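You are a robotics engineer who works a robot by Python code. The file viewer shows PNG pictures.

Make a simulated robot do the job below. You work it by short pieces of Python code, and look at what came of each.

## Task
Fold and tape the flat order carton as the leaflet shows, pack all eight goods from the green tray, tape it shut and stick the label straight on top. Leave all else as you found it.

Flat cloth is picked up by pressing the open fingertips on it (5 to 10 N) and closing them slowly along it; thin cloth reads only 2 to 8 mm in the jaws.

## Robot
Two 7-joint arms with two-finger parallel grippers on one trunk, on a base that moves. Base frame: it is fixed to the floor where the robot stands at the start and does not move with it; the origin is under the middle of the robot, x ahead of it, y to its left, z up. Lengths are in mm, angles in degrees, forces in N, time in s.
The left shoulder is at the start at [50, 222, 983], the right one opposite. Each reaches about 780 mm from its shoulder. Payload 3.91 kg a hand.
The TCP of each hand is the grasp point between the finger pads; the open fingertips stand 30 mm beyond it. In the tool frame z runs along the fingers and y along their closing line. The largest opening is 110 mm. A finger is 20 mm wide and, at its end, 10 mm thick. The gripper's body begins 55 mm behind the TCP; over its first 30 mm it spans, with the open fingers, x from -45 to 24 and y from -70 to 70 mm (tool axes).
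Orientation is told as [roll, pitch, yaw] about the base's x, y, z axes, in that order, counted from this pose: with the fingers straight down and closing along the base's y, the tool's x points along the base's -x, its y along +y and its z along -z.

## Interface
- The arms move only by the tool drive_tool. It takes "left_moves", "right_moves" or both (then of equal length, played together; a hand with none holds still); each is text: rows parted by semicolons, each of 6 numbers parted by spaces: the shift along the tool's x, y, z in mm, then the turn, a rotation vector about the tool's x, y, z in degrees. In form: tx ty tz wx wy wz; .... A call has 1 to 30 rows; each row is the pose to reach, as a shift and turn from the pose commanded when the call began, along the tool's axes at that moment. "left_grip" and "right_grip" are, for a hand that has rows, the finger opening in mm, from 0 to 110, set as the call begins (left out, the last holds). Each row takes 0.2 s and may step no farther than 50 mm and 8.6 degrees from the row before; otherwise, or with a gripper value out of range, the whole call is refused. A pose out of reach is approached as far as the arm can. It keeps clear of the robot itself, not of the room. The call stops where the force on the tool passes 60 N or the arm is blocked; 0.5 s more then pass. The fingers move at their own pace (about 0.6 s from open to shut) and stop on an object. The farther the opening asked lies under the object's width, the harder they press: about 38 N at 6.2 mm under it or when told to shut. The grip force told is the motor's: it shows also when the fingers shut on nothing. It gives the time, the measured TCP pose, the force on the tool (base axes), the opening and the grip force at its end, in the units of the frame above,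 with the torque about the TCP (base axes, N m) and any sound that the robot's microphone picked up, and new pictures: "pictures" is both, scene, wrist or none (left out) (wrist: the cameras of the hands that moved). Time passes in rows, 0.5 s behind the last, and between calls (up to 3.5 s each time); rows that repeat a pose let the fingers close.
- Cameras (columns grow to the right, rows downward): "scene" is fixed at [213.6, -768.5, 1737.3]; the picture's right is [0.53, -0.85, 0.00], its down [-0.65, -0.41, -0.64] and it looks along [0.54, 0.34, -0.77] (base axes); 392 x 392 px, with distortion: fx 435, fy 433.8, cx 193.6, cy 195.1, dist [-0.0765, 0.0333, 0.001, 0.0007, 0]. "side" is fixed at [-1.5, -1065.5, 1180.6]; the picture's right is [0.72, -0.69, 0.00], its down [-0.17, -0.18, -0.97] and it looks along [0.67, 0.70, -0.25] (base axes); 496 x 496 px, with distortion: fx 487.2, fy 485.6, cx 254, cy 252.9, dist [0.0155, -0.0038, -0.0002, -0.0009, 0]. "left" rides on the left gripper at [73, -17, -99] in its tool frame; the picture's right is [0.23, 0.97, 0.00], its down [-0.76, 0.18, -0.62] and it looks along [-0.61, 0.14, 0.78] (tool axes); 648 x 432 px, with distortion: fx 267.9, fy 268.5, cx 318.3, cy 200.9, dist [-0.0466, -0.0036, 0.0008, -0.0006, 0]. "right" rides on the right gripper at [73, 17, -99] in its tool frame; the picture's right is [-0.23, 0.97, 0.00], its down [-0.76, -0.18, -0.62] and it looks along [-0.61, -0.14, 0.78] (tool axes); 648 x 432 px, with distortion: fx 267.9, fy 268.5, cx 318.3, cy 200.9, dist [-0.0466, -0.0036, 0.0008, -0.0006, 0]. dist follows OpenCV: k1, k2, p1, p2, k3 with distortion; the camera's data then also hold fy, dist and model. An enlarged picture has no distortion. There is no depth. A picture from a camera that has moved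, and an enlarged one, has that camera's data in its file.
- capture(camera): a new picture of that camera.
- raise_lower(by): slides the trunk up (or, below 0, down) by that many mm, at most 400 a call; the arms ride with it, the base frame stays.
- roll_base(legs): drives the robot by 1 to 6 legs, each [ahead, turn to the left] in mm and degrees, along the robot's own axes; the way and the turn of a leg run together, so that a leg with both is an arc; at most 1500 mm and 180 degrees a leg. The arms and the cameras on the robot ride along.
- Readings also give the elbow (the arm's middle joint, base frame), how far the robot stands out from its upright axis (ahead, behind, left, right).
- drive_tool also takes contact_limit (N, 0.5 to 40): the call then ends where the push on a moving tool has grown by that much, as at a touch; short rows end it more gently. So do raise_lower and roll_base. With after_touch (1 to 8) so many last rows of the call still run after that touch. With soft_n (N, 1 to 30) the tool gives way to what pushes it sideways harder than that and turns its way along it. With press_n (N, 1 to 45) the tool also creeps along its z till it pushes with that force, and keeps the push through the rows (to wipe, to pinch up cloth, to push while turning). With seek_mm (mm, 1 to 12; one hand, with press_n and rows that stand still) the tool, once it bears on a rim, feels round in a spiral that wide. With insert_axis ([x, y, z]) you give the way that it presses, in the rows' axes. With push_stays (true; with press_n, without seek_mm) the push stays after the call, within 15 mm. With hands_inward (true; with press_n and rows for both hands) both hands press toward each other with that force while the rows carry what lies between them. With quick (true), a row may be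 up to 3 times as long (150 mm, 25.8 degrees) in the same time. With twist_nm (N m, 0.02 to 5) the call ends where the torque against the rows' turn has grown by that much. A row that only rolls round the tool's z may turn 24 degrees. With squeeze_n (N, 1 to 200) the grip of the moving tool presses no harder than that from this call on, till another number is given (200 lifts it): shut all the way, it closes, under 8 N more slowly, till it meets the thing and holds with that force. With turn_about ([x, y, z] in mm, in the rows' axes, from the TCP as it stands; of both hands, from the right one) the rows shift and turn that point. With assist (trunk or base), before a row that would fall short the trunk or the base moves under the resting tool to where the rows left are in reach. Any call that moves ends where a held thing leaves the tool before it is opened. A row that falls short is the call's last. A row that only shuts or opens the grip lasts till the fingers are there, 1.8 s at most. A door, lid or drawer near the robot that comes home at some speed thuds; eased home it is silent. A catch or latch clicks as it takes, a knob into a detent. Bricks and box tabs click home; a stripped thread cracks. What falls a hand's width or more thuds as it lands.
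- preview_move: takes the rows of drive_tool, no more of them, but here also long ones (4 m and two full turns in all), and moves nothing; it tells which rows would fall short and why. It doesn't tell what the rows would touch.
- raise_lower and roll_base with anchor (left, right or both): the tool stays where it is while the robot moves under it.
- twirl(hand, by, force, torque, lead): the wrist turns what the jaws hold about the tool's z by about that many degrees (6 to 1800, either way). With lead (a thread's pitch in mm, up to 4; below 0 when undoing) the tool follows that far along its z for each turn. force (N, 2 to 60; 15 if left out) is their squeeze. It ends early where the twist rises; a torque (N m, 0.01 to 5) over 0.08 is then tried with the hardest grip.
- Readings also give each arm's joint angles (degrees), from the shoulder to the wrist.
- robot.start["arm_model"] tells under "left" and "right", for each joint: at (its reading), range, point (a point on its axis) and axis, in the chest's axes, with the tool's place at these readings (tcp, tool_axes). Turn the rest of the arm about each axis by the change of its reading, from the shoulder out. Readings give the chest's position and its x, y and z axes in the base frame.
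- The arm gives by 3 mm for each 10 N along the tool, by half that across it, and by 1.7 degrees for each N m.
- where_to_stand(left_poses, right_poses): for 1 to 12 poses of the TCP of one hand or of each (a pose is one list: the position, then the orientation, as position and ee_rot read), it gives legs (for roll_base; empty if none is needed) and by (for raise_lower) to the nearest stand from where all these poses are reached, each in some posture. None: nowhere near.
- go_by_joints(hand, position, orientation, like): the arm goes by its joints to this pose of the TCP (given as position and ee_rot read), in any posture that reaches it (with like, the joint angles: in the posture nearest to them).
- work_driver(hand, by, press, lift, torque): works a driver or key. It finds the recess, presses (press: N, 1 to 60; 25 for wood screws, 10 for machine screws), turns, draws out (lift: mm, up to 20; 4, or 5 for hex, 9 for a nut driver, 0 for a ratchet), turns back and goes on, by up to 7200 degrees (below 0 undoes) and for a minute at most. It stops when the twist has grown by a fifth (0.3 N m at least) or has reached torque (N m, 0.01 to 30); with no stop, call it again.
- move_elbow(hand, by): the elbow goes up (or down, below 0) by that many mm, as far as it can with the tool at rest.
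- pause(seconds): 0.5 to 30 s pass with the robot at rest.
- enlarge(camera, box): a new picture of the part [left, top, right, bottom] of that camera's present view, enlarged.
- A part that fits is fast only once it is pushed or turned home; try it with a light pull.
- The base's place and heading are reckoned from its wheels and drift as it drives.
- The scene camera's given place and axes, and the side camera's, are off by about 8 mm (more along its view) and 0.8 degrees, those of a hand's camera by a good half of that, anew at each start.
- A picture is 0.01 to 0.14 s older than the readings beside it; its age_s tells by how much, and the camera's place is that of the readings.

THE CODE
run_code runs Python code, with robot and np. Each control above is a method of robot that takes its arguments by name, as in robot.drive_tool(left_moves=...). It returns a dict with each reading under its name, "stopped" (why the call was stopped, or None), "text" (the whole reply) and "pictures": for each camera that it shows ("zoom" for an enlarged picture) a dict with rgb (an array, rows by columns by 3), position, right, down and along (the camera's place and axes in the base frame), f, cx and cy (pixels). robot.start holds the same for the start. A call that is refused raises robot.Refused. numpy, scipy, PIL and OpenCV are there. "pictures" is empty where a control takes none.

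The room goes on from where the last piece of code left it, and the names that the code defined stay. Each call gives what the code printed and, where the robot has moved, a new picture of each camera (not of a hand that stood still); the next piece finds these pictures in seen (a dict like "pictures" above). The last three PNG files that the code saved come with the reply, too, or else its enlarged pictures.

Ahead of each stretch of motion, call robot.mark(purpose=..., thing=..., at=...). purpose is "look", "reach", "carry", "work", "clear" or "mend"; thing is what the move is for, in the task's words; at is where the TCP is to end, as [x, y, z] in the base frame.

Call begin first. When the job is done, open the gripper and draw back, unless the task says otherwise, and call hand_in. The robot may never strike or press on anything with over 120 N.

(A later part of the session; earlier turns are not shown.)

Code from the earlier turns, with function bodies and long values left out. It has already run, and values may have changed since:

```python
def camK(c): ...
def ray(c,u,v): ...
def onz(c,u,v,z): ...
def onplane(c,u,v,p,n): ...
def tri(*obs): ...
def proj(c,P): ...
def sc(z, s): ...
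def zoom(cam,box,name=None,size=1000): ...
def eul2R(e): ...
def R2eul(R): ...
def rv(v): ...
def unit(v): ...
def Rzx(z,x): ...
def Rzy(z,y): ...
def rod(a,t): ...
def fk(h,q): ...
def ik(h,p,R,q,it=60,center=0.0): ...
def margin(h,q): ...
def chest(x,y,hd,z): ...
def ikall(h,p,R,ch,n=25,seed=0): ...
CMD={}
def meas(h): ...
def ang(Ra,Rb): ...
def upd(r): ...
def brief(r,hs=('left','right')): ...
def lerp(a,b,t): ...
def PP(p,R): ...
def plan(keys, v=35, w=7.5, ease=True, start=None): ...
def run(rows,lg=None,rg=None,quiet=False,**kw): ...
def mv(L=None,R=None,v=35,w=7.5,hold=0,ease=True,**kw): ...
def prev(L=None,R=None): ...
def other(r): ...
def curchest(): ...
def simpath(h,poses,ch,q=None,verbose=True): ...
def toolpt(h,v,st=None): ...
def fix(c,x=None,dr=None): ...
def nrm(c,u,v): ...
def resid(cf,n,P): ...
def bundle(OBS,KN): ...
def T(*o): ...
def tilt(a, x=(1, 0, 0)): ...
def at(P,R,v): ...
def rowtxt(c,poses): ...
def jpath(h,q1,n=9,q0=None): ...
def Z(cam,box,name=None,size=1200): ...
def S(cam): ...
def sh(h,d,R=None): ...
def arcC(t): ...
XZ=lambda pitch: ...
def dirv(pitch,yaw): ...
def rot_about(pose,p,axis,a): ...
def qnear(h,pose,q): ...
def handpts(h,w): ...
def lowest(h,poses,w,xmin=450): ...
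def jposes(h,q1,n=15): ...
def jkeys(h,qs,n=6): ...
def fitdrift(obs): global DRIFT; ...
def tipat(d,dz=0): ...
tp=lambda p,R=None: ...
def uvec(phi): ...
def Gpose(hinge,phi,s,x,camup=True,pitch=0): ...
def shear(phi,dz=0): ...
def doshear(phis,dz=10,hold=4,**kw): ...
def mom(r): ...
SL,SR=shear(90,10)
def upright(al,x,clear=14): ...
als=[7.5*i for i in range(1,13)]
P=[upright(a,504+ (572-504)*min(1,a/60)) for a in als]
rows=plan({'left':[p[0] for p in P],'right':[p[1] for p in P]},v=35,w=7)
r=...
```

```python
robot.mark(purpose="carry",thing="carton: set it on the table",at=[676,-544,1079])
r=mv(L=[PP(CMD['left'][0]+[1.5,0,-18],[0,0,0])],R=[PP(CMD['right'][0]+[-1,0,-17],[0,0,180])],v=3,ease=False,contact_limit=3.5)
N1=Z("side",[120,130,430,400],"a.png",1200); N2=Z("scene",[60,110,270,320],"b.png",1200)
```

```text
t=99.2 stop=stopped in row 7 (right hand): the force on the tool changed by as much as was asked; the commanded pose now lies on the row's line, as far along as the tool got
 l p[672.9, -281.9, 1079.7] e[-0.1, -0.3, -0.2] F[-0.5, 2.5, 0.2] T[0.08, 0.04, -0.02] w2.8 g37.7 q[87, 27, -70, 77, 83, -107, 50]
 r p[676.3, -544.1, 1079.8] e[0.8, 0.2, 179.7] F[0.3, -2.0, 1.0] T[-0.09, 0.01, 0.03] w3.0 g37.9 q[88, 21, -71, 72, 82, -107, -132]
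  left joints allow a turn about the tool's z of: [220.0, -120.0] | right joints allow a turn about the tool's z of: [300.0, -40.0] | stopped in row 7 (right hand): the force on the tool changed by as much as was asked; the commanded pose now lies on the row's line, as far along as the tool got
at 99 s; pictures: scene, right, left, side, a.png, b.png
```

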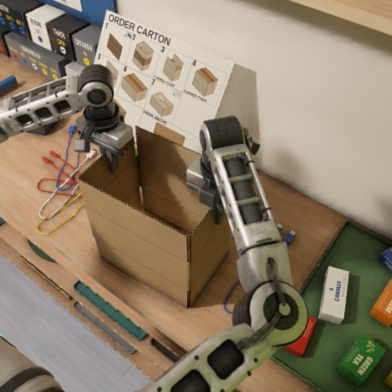

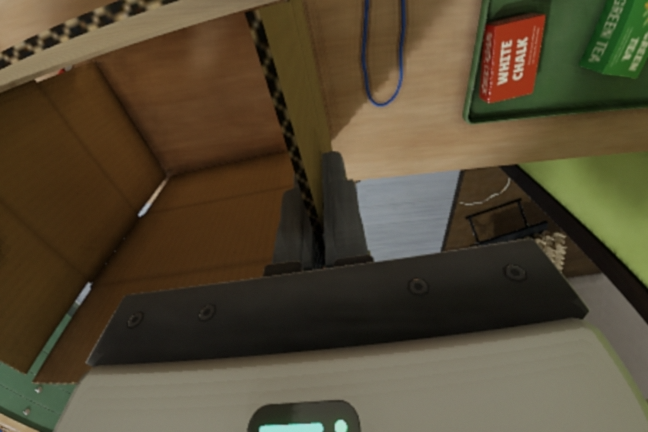

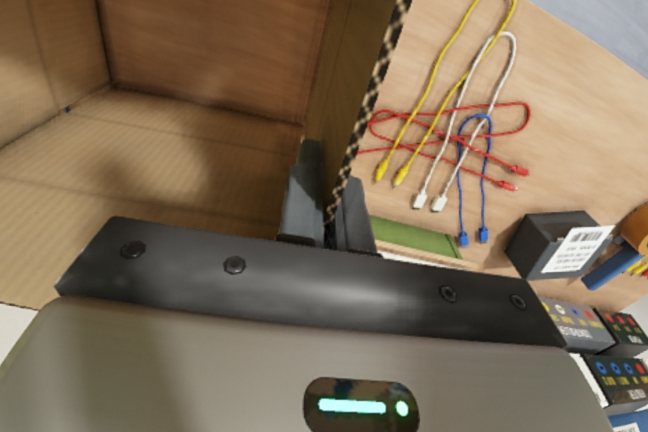

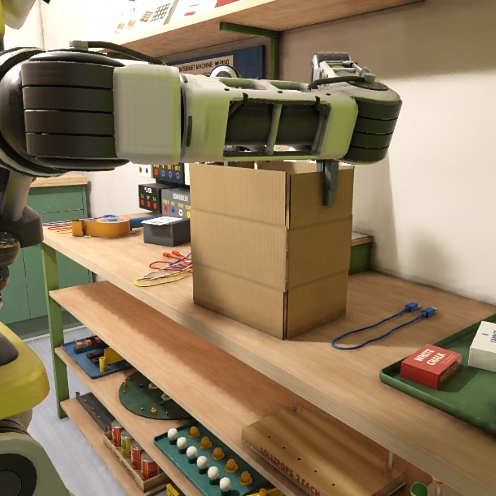

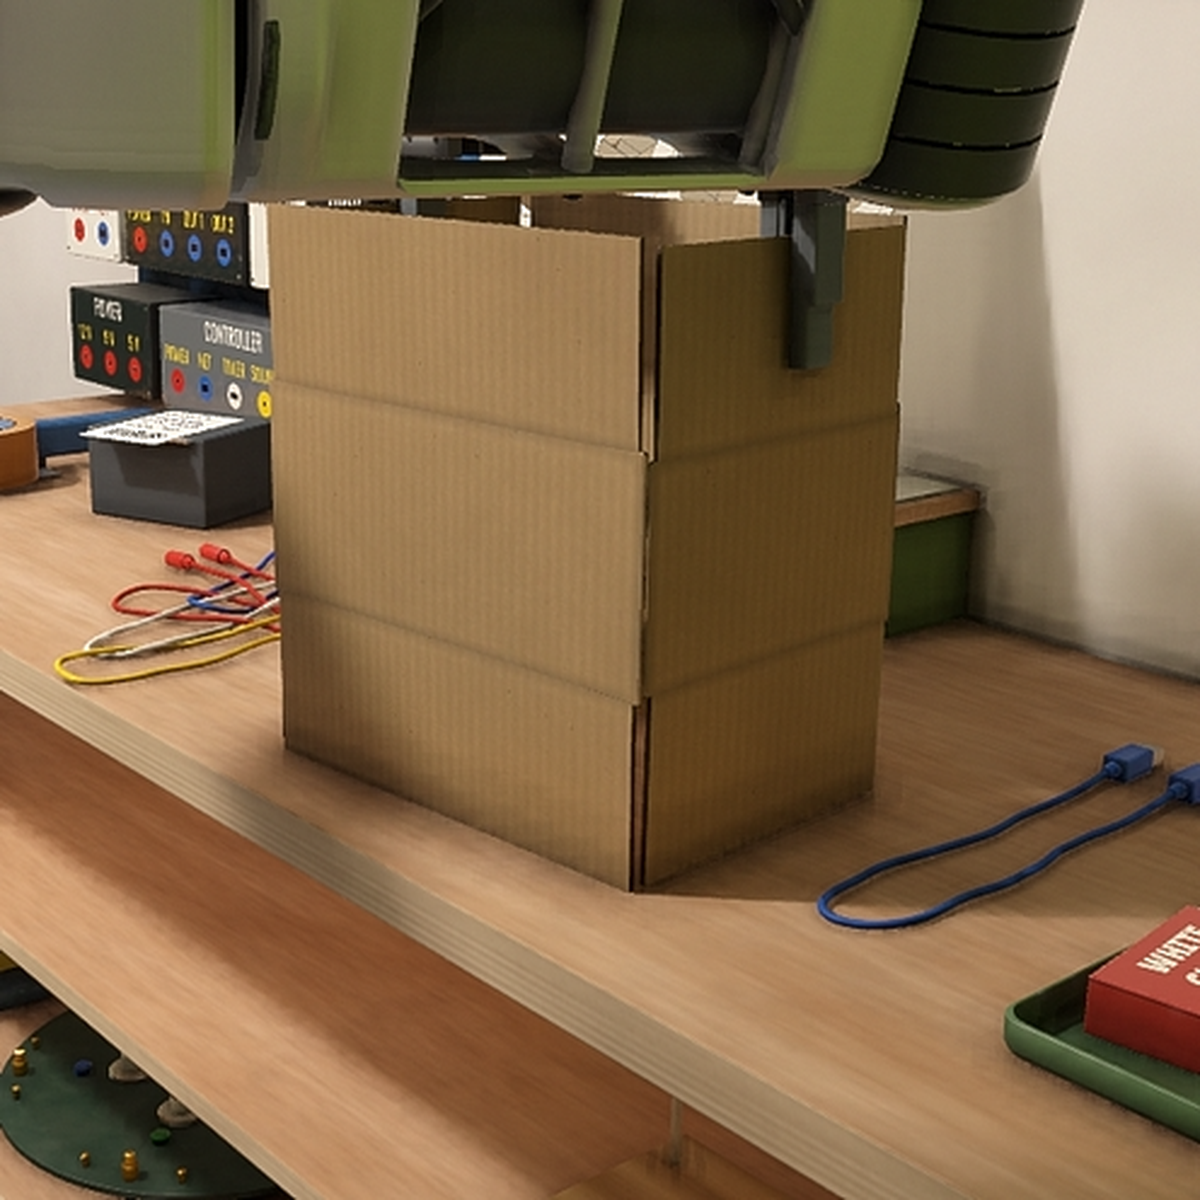

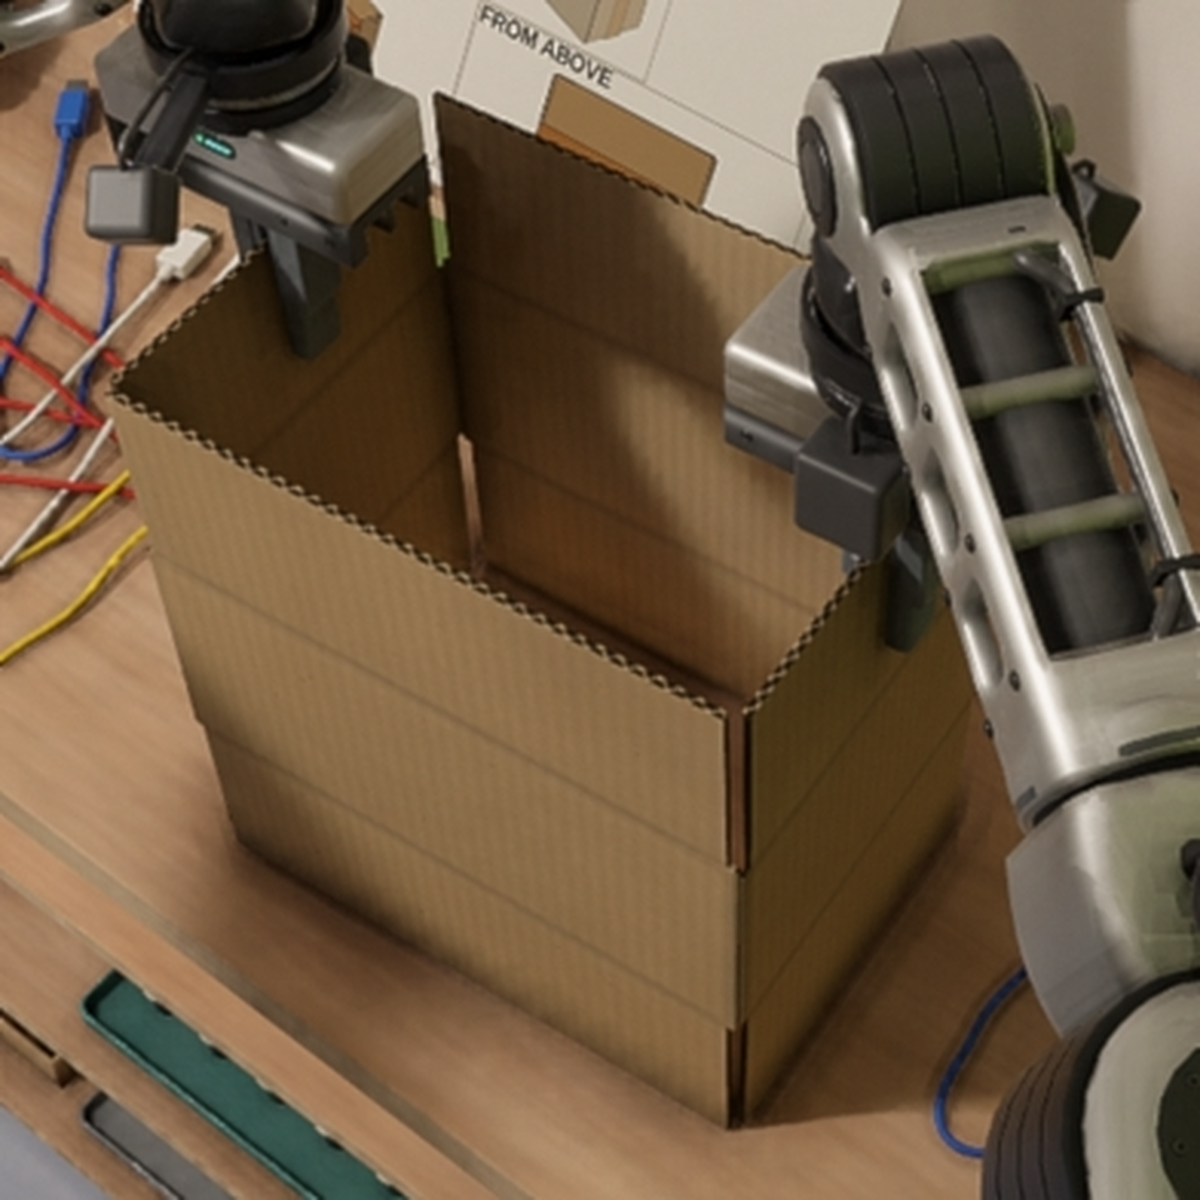

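```python
for k,o in {'long flap top R':[(N1,640,238),(N2,722,716)],'short flap top near':[(N1,662,250),(N2,750,712)],'long crease R':[(N1,642,453),(N2,733,868)],'short crease near':[(N1,655,462),(N2,745,870)],'low crease':[(N1,638,704),(N2,735,1027)],'foot R':[(N1,629,890),(N2,728,1128)],'foot L':[(N1,286,747),(N2,240,842)],'long top L':[(N1,269,205),(N2,108,395)],'far top L':[(N1,530,197),(N2,436,93)],'foot far R':[(N1,874,793),(N2,957,830)]}.items(): print(k,T(*o))
print(proj(fix(N1),toolpt('right',[10,11.5,30])),proj(fix(N1),toolpt('right',[-10,11.5,30])),proj(fix(N1),toolpt('right',[-10,1.5,30])))
def flap_pose(hinge,inw,along,th,r,tiltdeg,w,xsign,tk=3.0):
    """hinge: point on hinge line (inner face); inw: horizontal unit vector into the box; th: fold angle from upright;
    the outer finger's tip touches the flap's outer face at distance r; hand leans outward by tiltdeg; tool x = xsign*along"""
    up=np.array([0,0,1.]);t=np.radians(th);a=np.radians(tiltdeg);inw=np.array(inw,float)
    d=up*np.cos(t)+inw*np.sin(t); n=-inw*np.cos(t)+up*np.sin(t)
    z=inw*np.sin(a)-up*np.cos(a); e=inw*np.cos(a)+up*np.sin(a)   # e: across the fingers, pointing inward
    P=np.array(hinge,float)+d*r+n*tk       # inner tip edge of outer finger
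    P=P+n*max(0,10*(e@n))
    return (P+e*w/2-z*30,Rzx(z,np.array(along,float)*xsign))
```

```text
long flap top R (array([ 573.2, -539.4, 1111.4]), [0.4, 0.4])
short flap top near (array([ 582.1, -544. , 1106.3]), [0.3, 0.3])
long crease R (array([ 575. , -542.4, 1021.3]), [0.0, 0.0])
short crease near (array([ 579.1, -545.5, 1017.2]), [0.6, 0.6])
low crease (array([ 574.9, -544. ,  909.4]), [0.2, 0.2])
foot R (array([ 575.4, -540.9,  819.7]), [0.3, 0.3])
foot L (array([ 574.8, -289.3,  819.9]), [0.1, 0.1])
long top L (array([ 573.6, -287.6, 1110.3]), [0.3, 0.3])
far top L (array([ 764.6, -283.8, 1105.8]), [1.0, 1.0])
foot far R (array([ 746.8, -552.1,  822.5]), [0.4, 0.4])
[[829.9 362.3]] [[802.8 367.1]] [[785.  364.7]]
at 99 s; pictures: none, as the robot has not moved
```

```python
HLs=np.array([684,-283.5,1017.5]); HRs=np.array([650,-542.5,1017.5])
fl=lambda th,r=58: flap_pose(HLs,[0,-1,0],[1,0,0],th,r,20,36,-1)
fr=lambda th,r=58: flap_pose(HRs,[0,1,0],[1,0,0],th,r,20,36,1)
ths=[-3,15,30,45,60,75,90]
Ls=[fl(t) for t in ths];Rs=[fr(t) for t in ths]
rr=prev(Ls+[fl(135)],Rs+[fr(135)])
if 'every row' in rr['text']:
    robot.mark(purpose="work",thing="carton's short bottom flaps: fold in",at=fr(135)[0].tolist())
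    rows=plan({'left':Ls,'right':Rs},v=14,w=6)
    for h in rows: rows[h]=[CMD[h]]+rows[h]+[rows[h][-1]]*2
    r=run(rows,lg=36,rg=36)
    N2=Z("scene",[60,110,270,320],"b.png",1200)
```

```text
every row is in reach
t=102.5 stop=None
 l p[685.6, -345.6, 1060.4] e[-19.7, 0.1, 0.2] F[-1.3, 4.1, 3.7] T[0.2, 0.04, 0.02] w36.2 g1.4 q[81, 25, -65, 74, 89, -93, 50]
 r p[650.1, -480.2, 1062.1] e[-20.4, -0.2, -179.8] F[0.9, -4.1, 4.8] T[-0.23, -0.03, 0.02] w36.2 g0.8 q[80, 24, -65, 82, 90, -92, -126]
  left joints allow a turn about the tool's z of: [220.0, -120.0] | right joints allow a turn about the tool's z of: [290.0, -40.0]
at 102 s; pictures: scene, right, left, side, b.png
```

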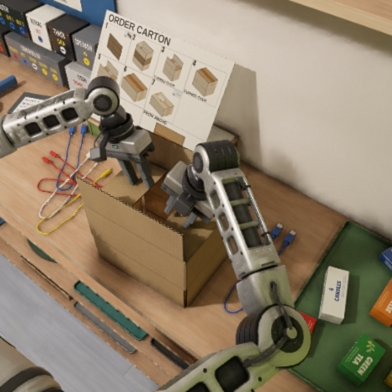

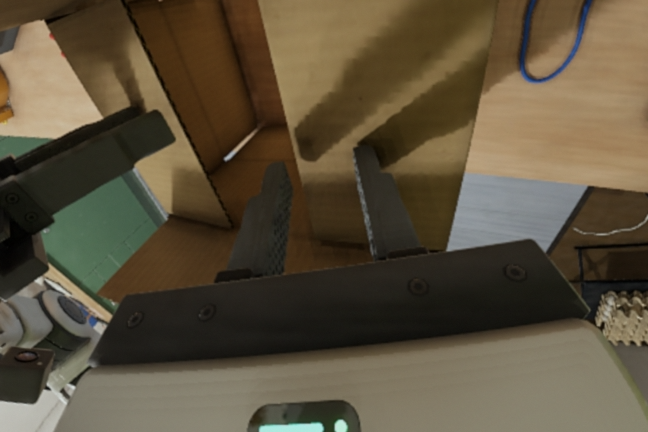

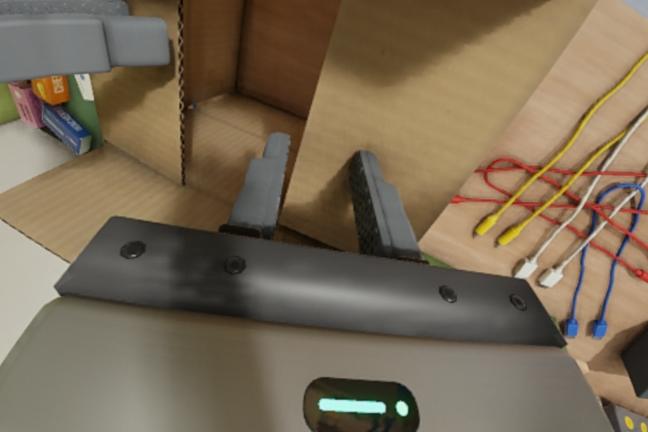

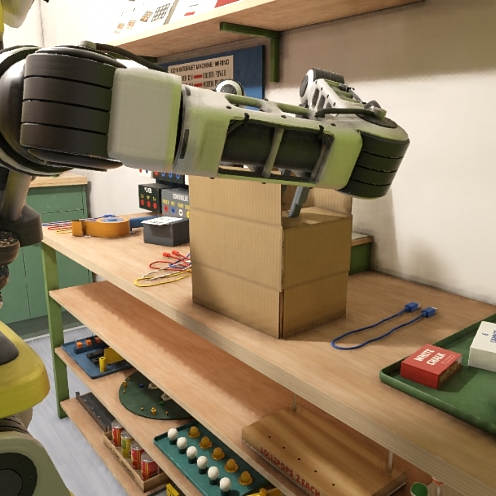

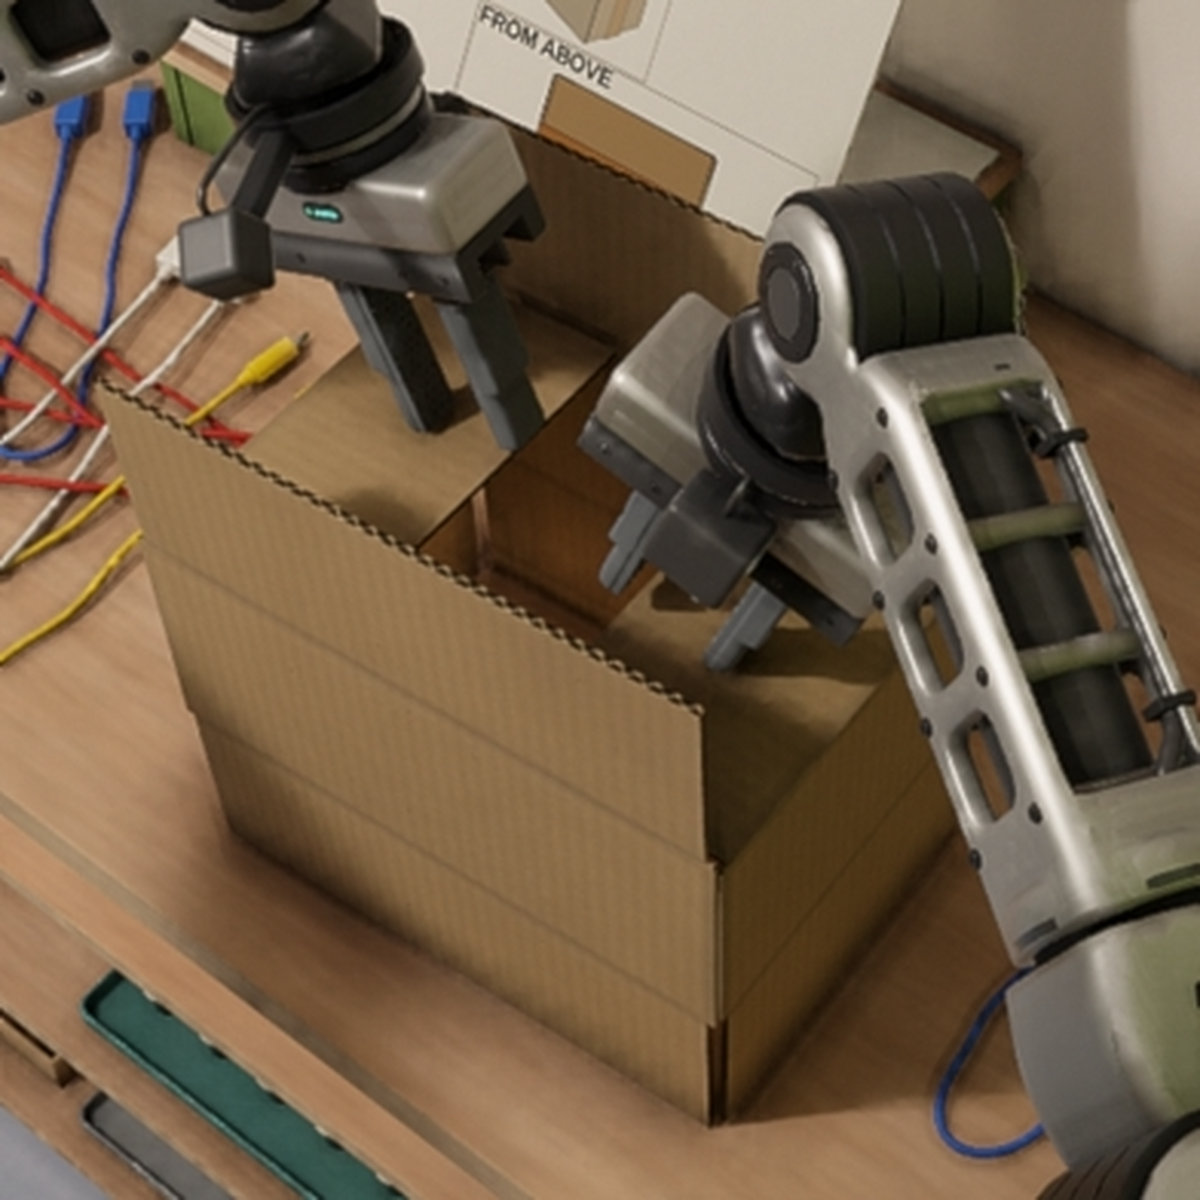

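```python
ths=[100,110,120,130]
r=mv(L=[fl(t) for t in ths],R=[fr(t) for t in ths],v=5,ease=False,contact_limit=7,hold=2)
N3=Z("right",[60,0,560,300],"a.png",1300); N4=Z("left",[60,0,560,300],"b.png",1300)
```

```text
t=104.6 stop=None
 l p[684.0, -342.8, 1027.2] e[-19.9, -0.2, 0.1] F[0.5, 0.6, 5.4] T[0.09, -0.06, -0.02] w35.6 g0.0 q[79, 26, -68, 75, 89, -89, 48]
 r p[647.8, -482.4, 1027.6] e[-20.7, -0.2, -179.7] F[-0.4, -0.9, 5.9] T[-0.1, 0.01, 0.01] w35.5 g0.0 q[76, 25, -66, 83, 88, -89, -127]
  left joints allow a turn about the tool's z of: [220.0, -120.0] | right joints allow a turn about the tool's z of: [300.0, -40.0]
at 105 s; pictures: scene, right, left, side, a.png, b.png
```

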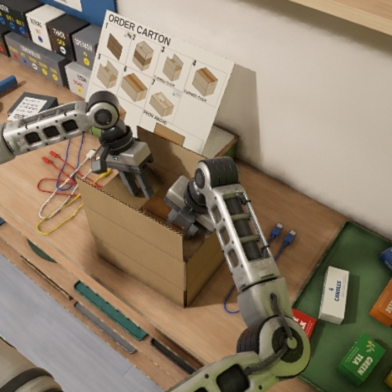

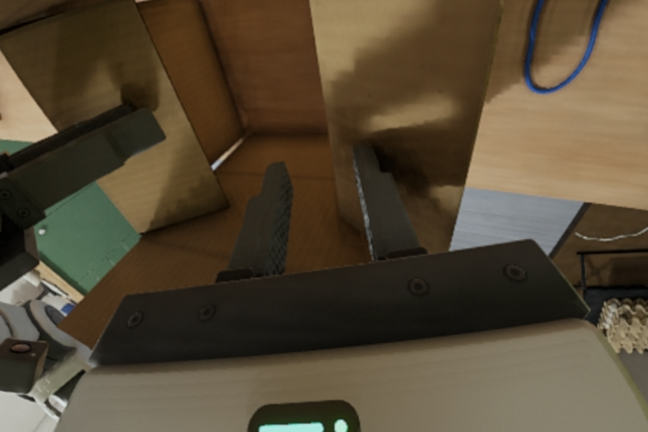

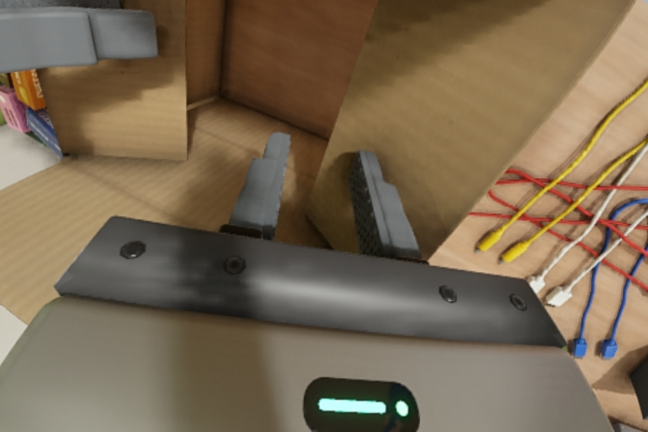

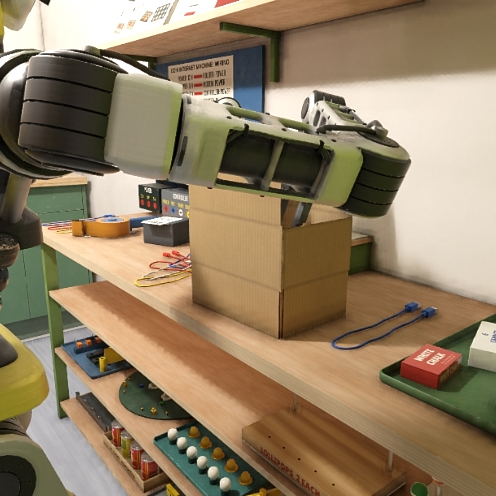

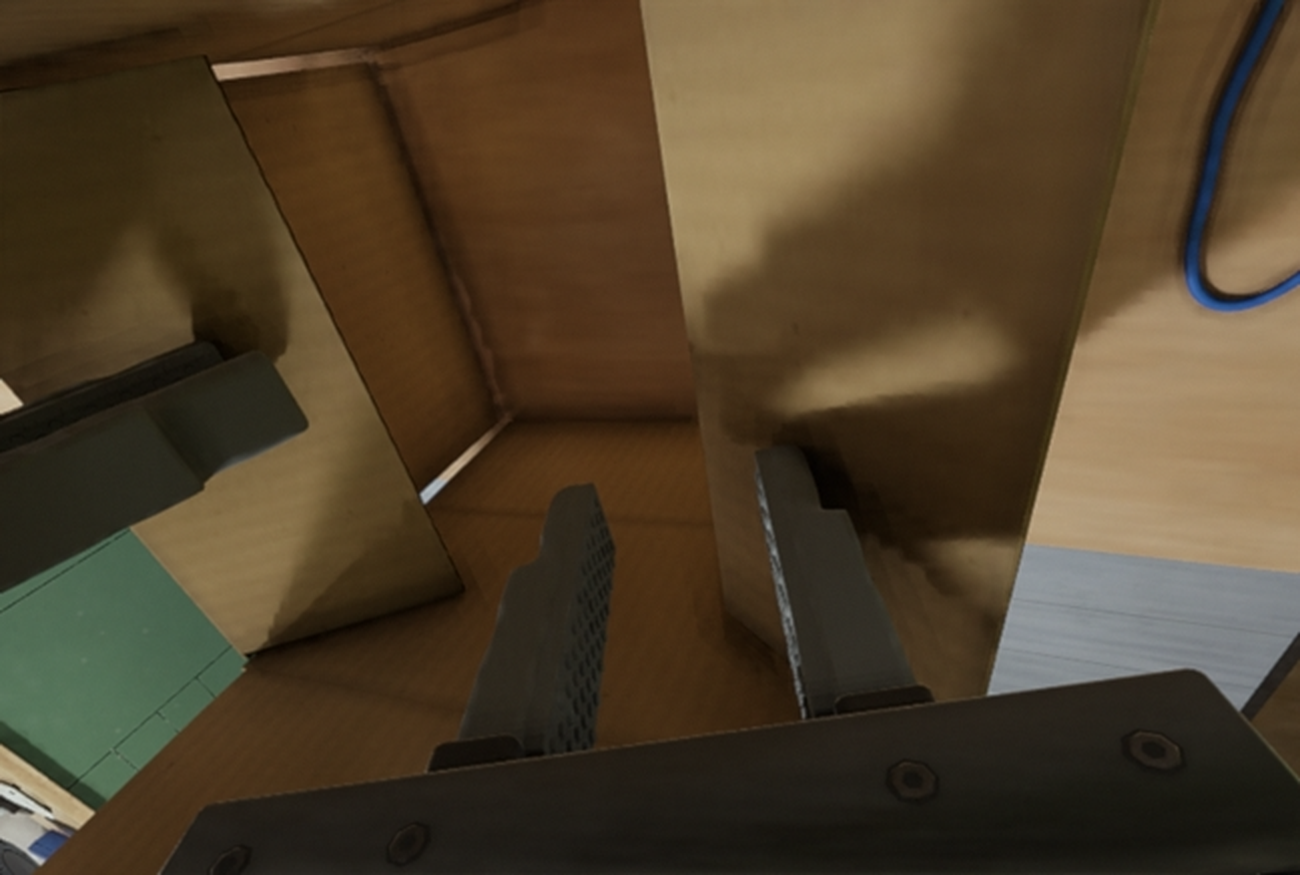

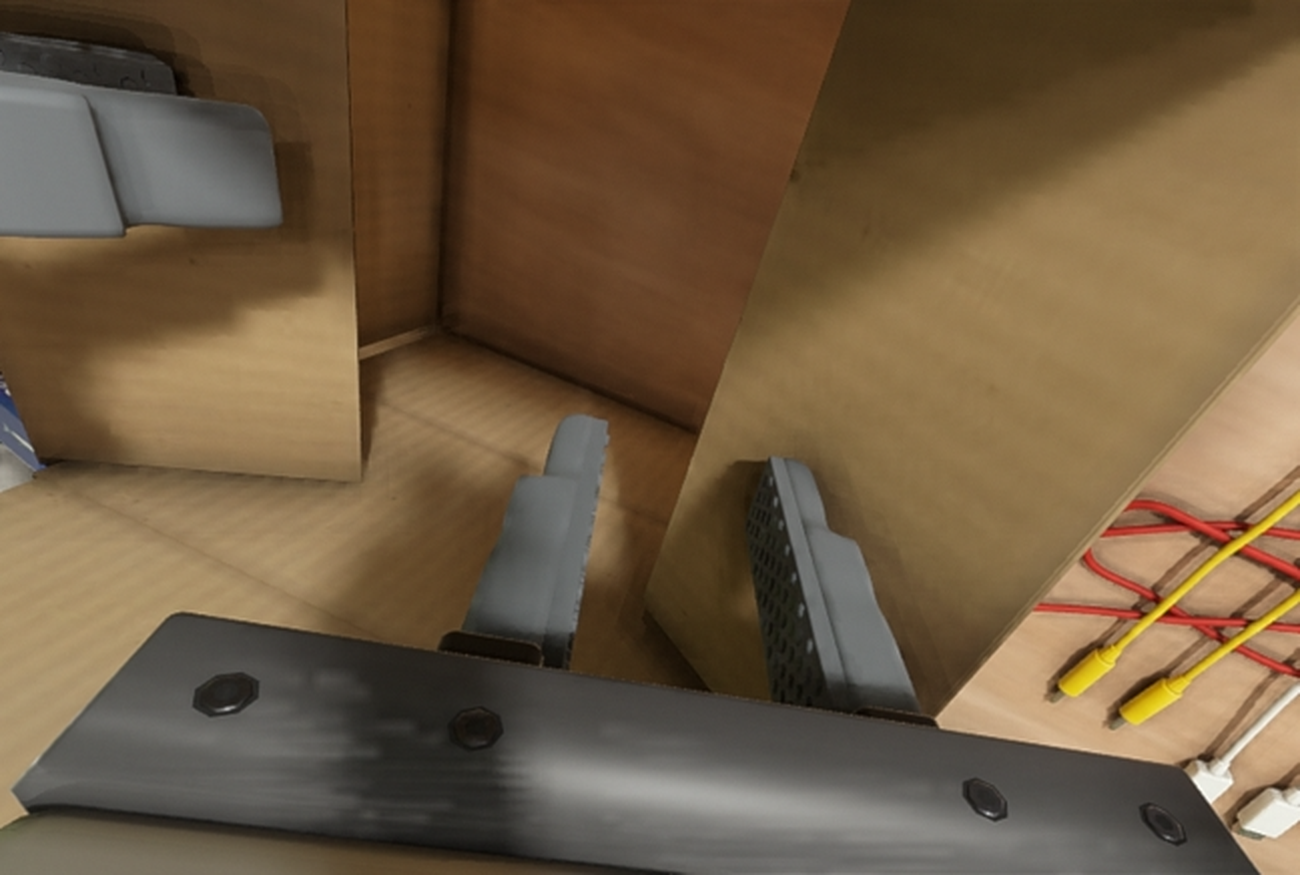

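```python
ths=[115,100,85,72]
robot.mark(purpose="clear",thing="carton's short bottom flaps",at=fr(72)[0].tolist())
r=mv(L=[fl(t) for t in ths],R=[fr(t) for t in ths],v=14,hold=2)
N3=Z("right",[60,0,560,300],"a.png",1300); N4=Z("left",[60,0,560,300],"b.png",1300); N2=Z("scene",[60,110,270,320],"c.png",1200)
```

```text
t=106.5 stop=None
 l p[684.2, -344.7, 1073.4] e[-19.8, 0.2, 0.0] F[0.3, 1.1, 1.3] T[0.0, 0.02, -0.02] w35.7 g0.0 q[83, 25, -66, 74, 91, -94, 50]
 r p[648.7, -482.6, 1072.4] e[-20.7, -0.3, -179.7] F[-0.6, -0.4, 0.0] T[-0.02, 0.0, -0.02] w35.8 g0.1 q[82, 24, -65, 81, 92, -93, -126]
  left joints allow a turn about the tool's z of: [220.0, -120.0] | right joints allow a turn about the tool's z of: [300.0, -40.0]
at 107 s; pictures: scene, right, left, side, a.png, b.png, c.png
```

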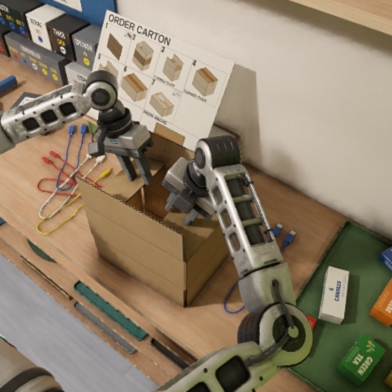

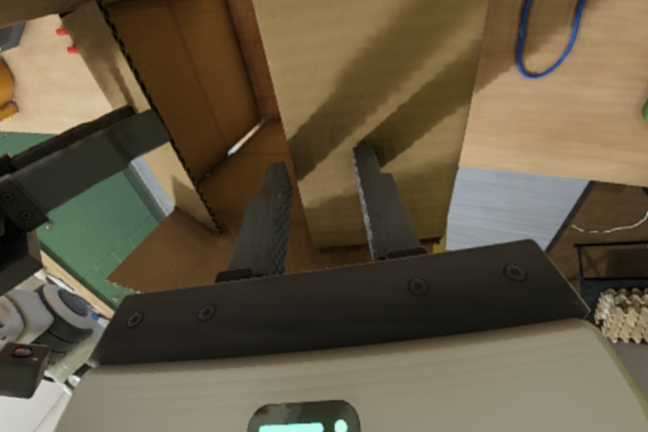

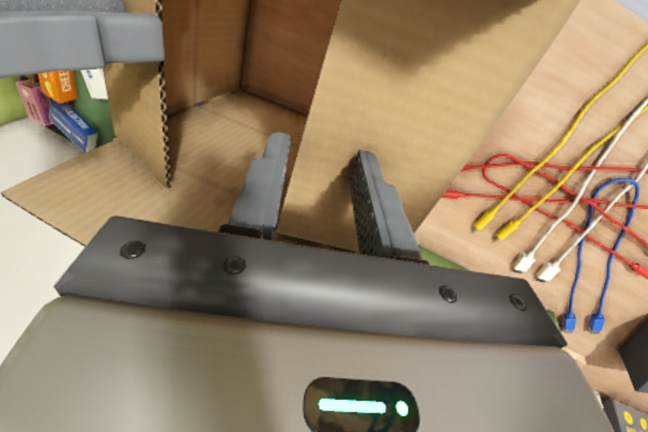

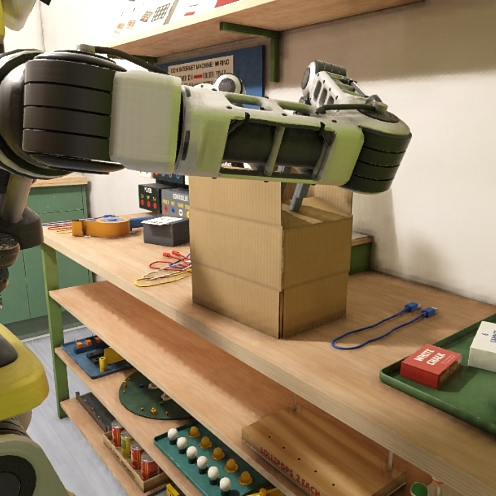

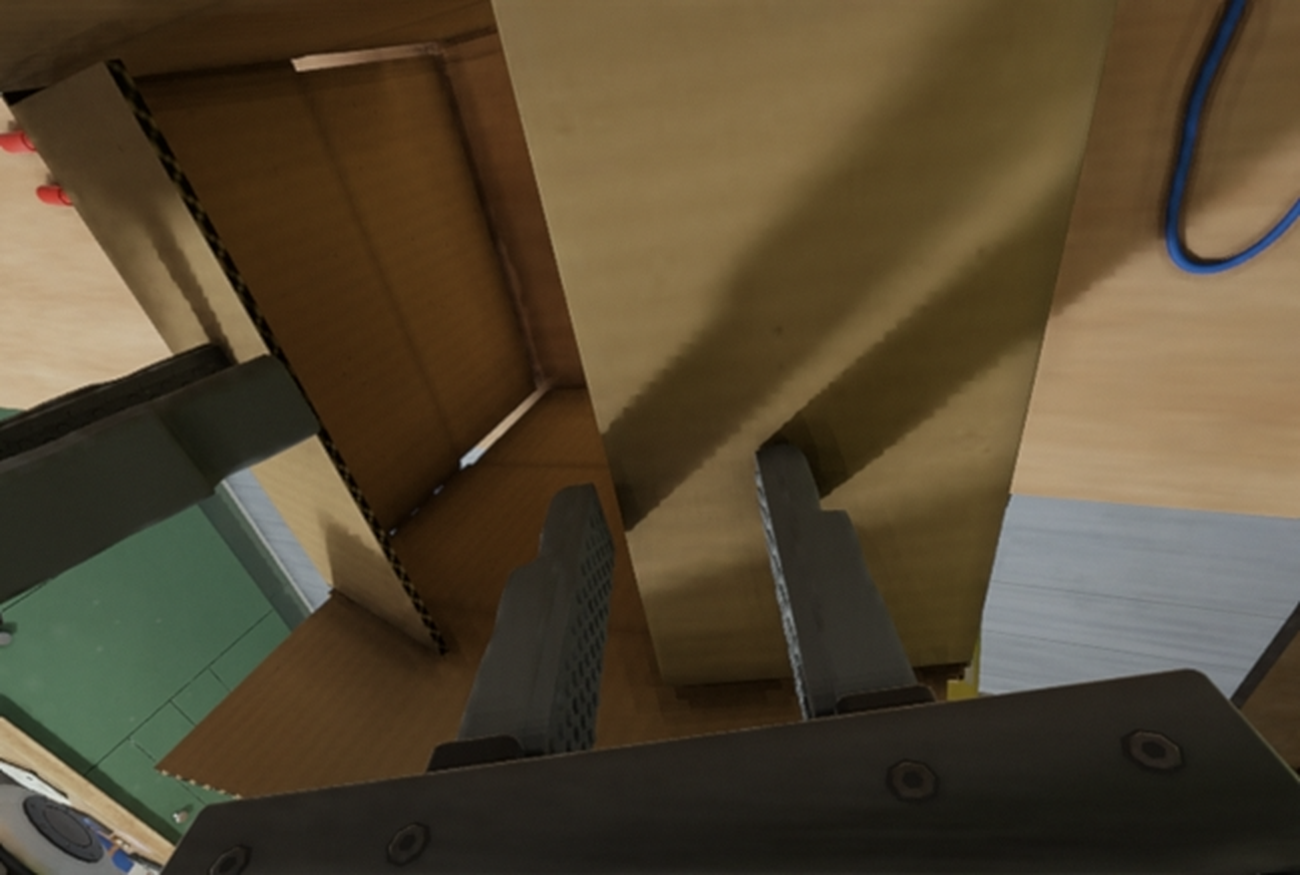

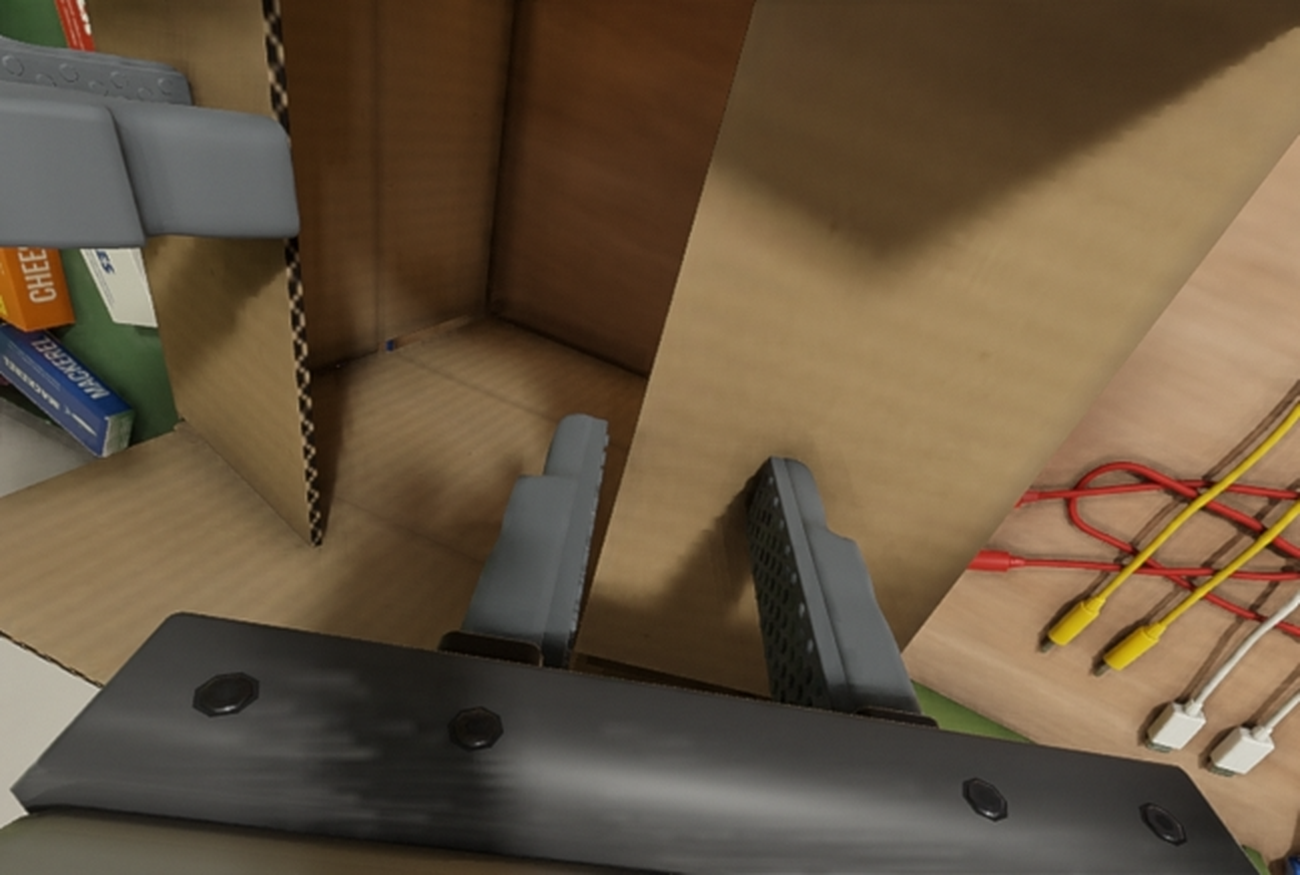

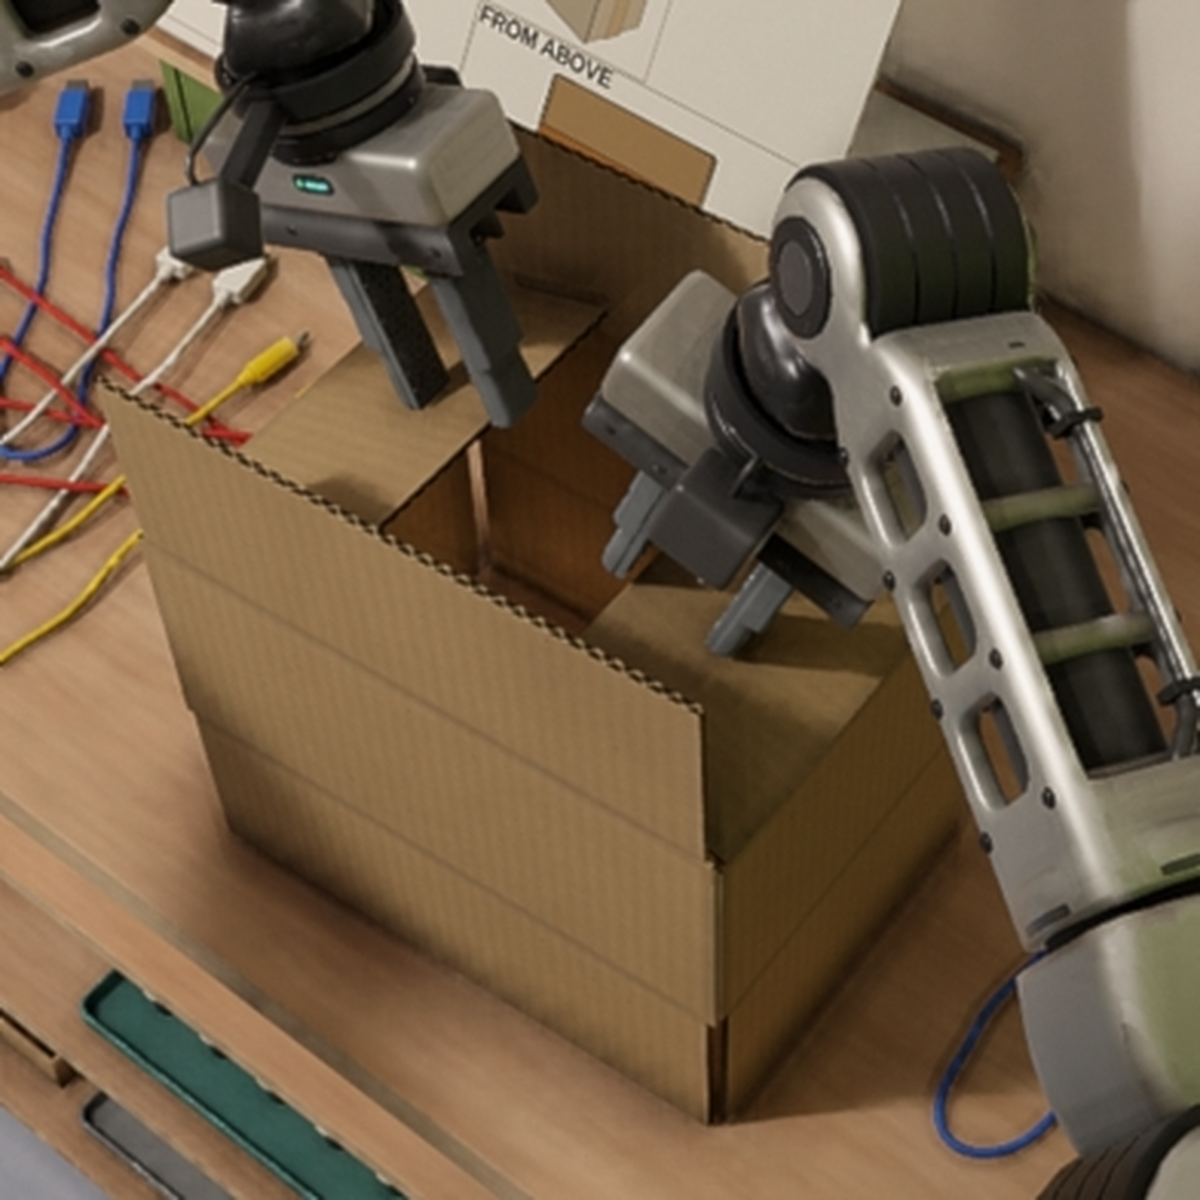

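```python
F=fix(N2)
print('near crease R',onz(F,714,862,1021.3),'near low R',onz(F,715,1023,909.4),'near low L',onz(F,190,708,909.4),'top R',onz(F,702,711,1111),'top L',onz(F,97,380,1111),'far top L',onz(F,433,92,1111))
print('L flap far tip',T((N3,115,62),(N2,606,311)),'near tip',T((N3,440,653),(N4,590,600)))
HN=np.array([575.5,-312,1021.3]); HF=np.array([754,-455,1021.3])
RH=PP([710,-411,1017.5+3+30-2],[0,0,180]); RHup=PP([705,-425,1100],[0,0,180])
def push_pose(hinge,inw,th,r,z,x,half=10,tk=3.0,off=0):
    # finger block (half-width 'half' across inw) tangent to the flap's outer face at distance r
    up=np.array([0,0,1.]);t=np.radians(th);inw=np.array(inw,float);z=unit(z)
    d=up*np.cos(t)+inw*np.sin(t); n=-inw*np.cos(t)+up*np.sin(t)
    e=unit(inw-(inw@z)*z)
    P=np.array(hinge,float)+d*r+n*(tk+half*abs(e@n))
    return (P-z*30,Rzx(z,x))
ln=lambda th,r=62: push_pose(HN,[1,0,0],th,r,dirv(55,0),[-1,0,0])
Lpath=[PP([670,-318,1150],Rzx(dirv(78,0),[-1,0,0])),PP([545,-305,1160],Rzx(dirv(60,0),[-1,0,0])),ln(-10)]
Rpath=[PP([668,-470,1102],[-12,0,180]),RHup,RH]
prev(Lpath+[ln(45),ln(90)],Rpath+[RH,RH])
rows=plan({'left':Lpath,'right':Rpath},v=30)
for i,(a,b) in enumerate(zip(rows['left'],rows['right'])):
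    Pa=a[0]+handpts('left',0)@a[1].T;Pb=b[0]+handpts('right',110)@b[1].T
    print(i,a[0].round(),b[0].round(),'L tips',Pa[[0,9,18,27]].mean(0).round(),'min dist',np.linalg.norm(Pa[:,None]-Pb[None],axis=2).min().round(), 'ygap',(Pa[:,1].min()-Pb[:,1].max()).round())
```

```text
near crease R [ 573.5 -535.7 1021.3] near low R [ 572.4 -536.9  909.4] near low L [ 577.7 -277.8  909.4] top R [ 571.4 -532.7 1111. ] top L [ 576.2 -280.1 1111. ] far top L [ 760.6 -287.1 1111. ]
L flap far tip (array([ 750.2, -372.5, 1045.5]), [0.3, 0.3]) near tip (array([ 649.3, -380.1, 1093.1]), [42.4, 42.4])
every row is in reach
0 [ 682. -340. 1084.] [ 653. -480. 1077.] L tips [ 715. -333. 1153.] min dist 51.0 ygap 29.0
1 [ 678. -333. 1107.] [ 658. -477. 1086.] L tips [ 707. -332. 1178.] min dist 45.0 ygap 27.0
2 [ 674. -325. 1130.] [ 663. -473. 1094.] L tips [ 698. -331. 1203.] min dist 45.0 ygap 25.0
3 [ 667. -318. 1150.] [ 669. -469. 1102.] L tips [ 687. -331. 1223.] min dist 47.0 ygap 21.0
4 [ 639. -315. 1152.] [ 677. -459. 1102.] L tips [ 655. -328. 1227.] min dist 44.0 ygap 14.0
5 [ 612. -312. 1155.] [ 685. -449. 1101.] L tips [ 622. -325. 1230.] min dist 54.0 ygap 7.0
6 [ 585. -309. 1157.] [ 693. -439. 1101.] L tips [ 590. -322. 1232.] min dist 81.0 ygap -0.0
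7 [ 557. -306. 1159.] [ 701. -429. 1100.] L tips [ 557. -319. 1235.] min dist 106.0 ygap -8.0
8 [ 543. -307. 1145.] [ 706. -421. 1086.] L tips [ 538. -320. 1221.] min dist 122.0 ygap -18.0
9 [ 538. -310. 1118.] [ 709. -414. 1061.] L tips [ 530. -323. 1194.] min dist 122.0 ygap -28.0
10 [ 536. -312. 1105.] [ 710. -411. 1048.] L tips [ 526. -325. 1180.] min dist 122.0 ygap -33.0
at 107 s; pictures: scene, side
```

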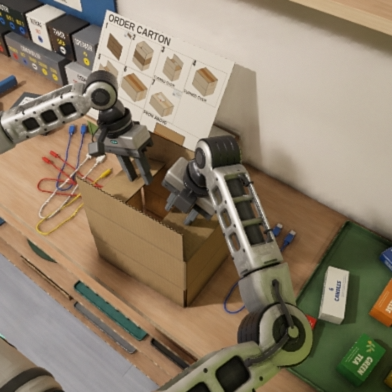

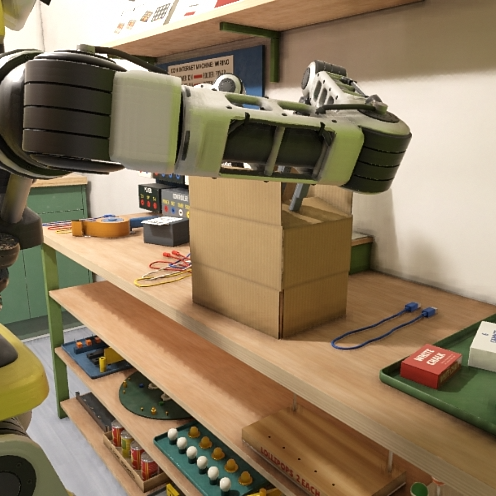

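```python
robot.mark(purpose="work",thing="carton's short bottom flaps: hold down; near long flap: fold",at=RH[0].tolist())
Lpath=[PP([672,-312,1152],Rzx(dirv(78,0),[-1,0,0])),PP([548,-303,1163],Rzx(dirv(60,0),[-1,0,0])),ln(-10)]
r=mv(L=Lpath,R=Rpath,v=[28,32,18],lg=0,rg=110,hold=2)
N2=Z("scene",[60,110,270,320],"c.png",1200)
```

```text
t=109.6 stop=None
 l p[537.8, -313.1, 1104.6] e[0.3, -34.6, -0.1] F[-0.4, -0.4, 0.0] T[0.0, 0.01, 0.03] w0.1 g29.6 q[98, 39, -81, 134, 70, -99, 93]
 r p[708.0, -410.1, 1050.1] e[-0.6, -0.2, -179.7] F[0.3, -1.0, 2.2] T[-0.06, -0.01, -0.02] w110.2 g0.1 q[91, -7, -77, 38, 81, -99, -137]
  left joints allow a turn about the tool's z of: [270.0, -80.0] | right joints allow a turn about the tool's z of: [310.0, -30.0]
at 110 s; pictures: scene, right, left, side, c.png
```

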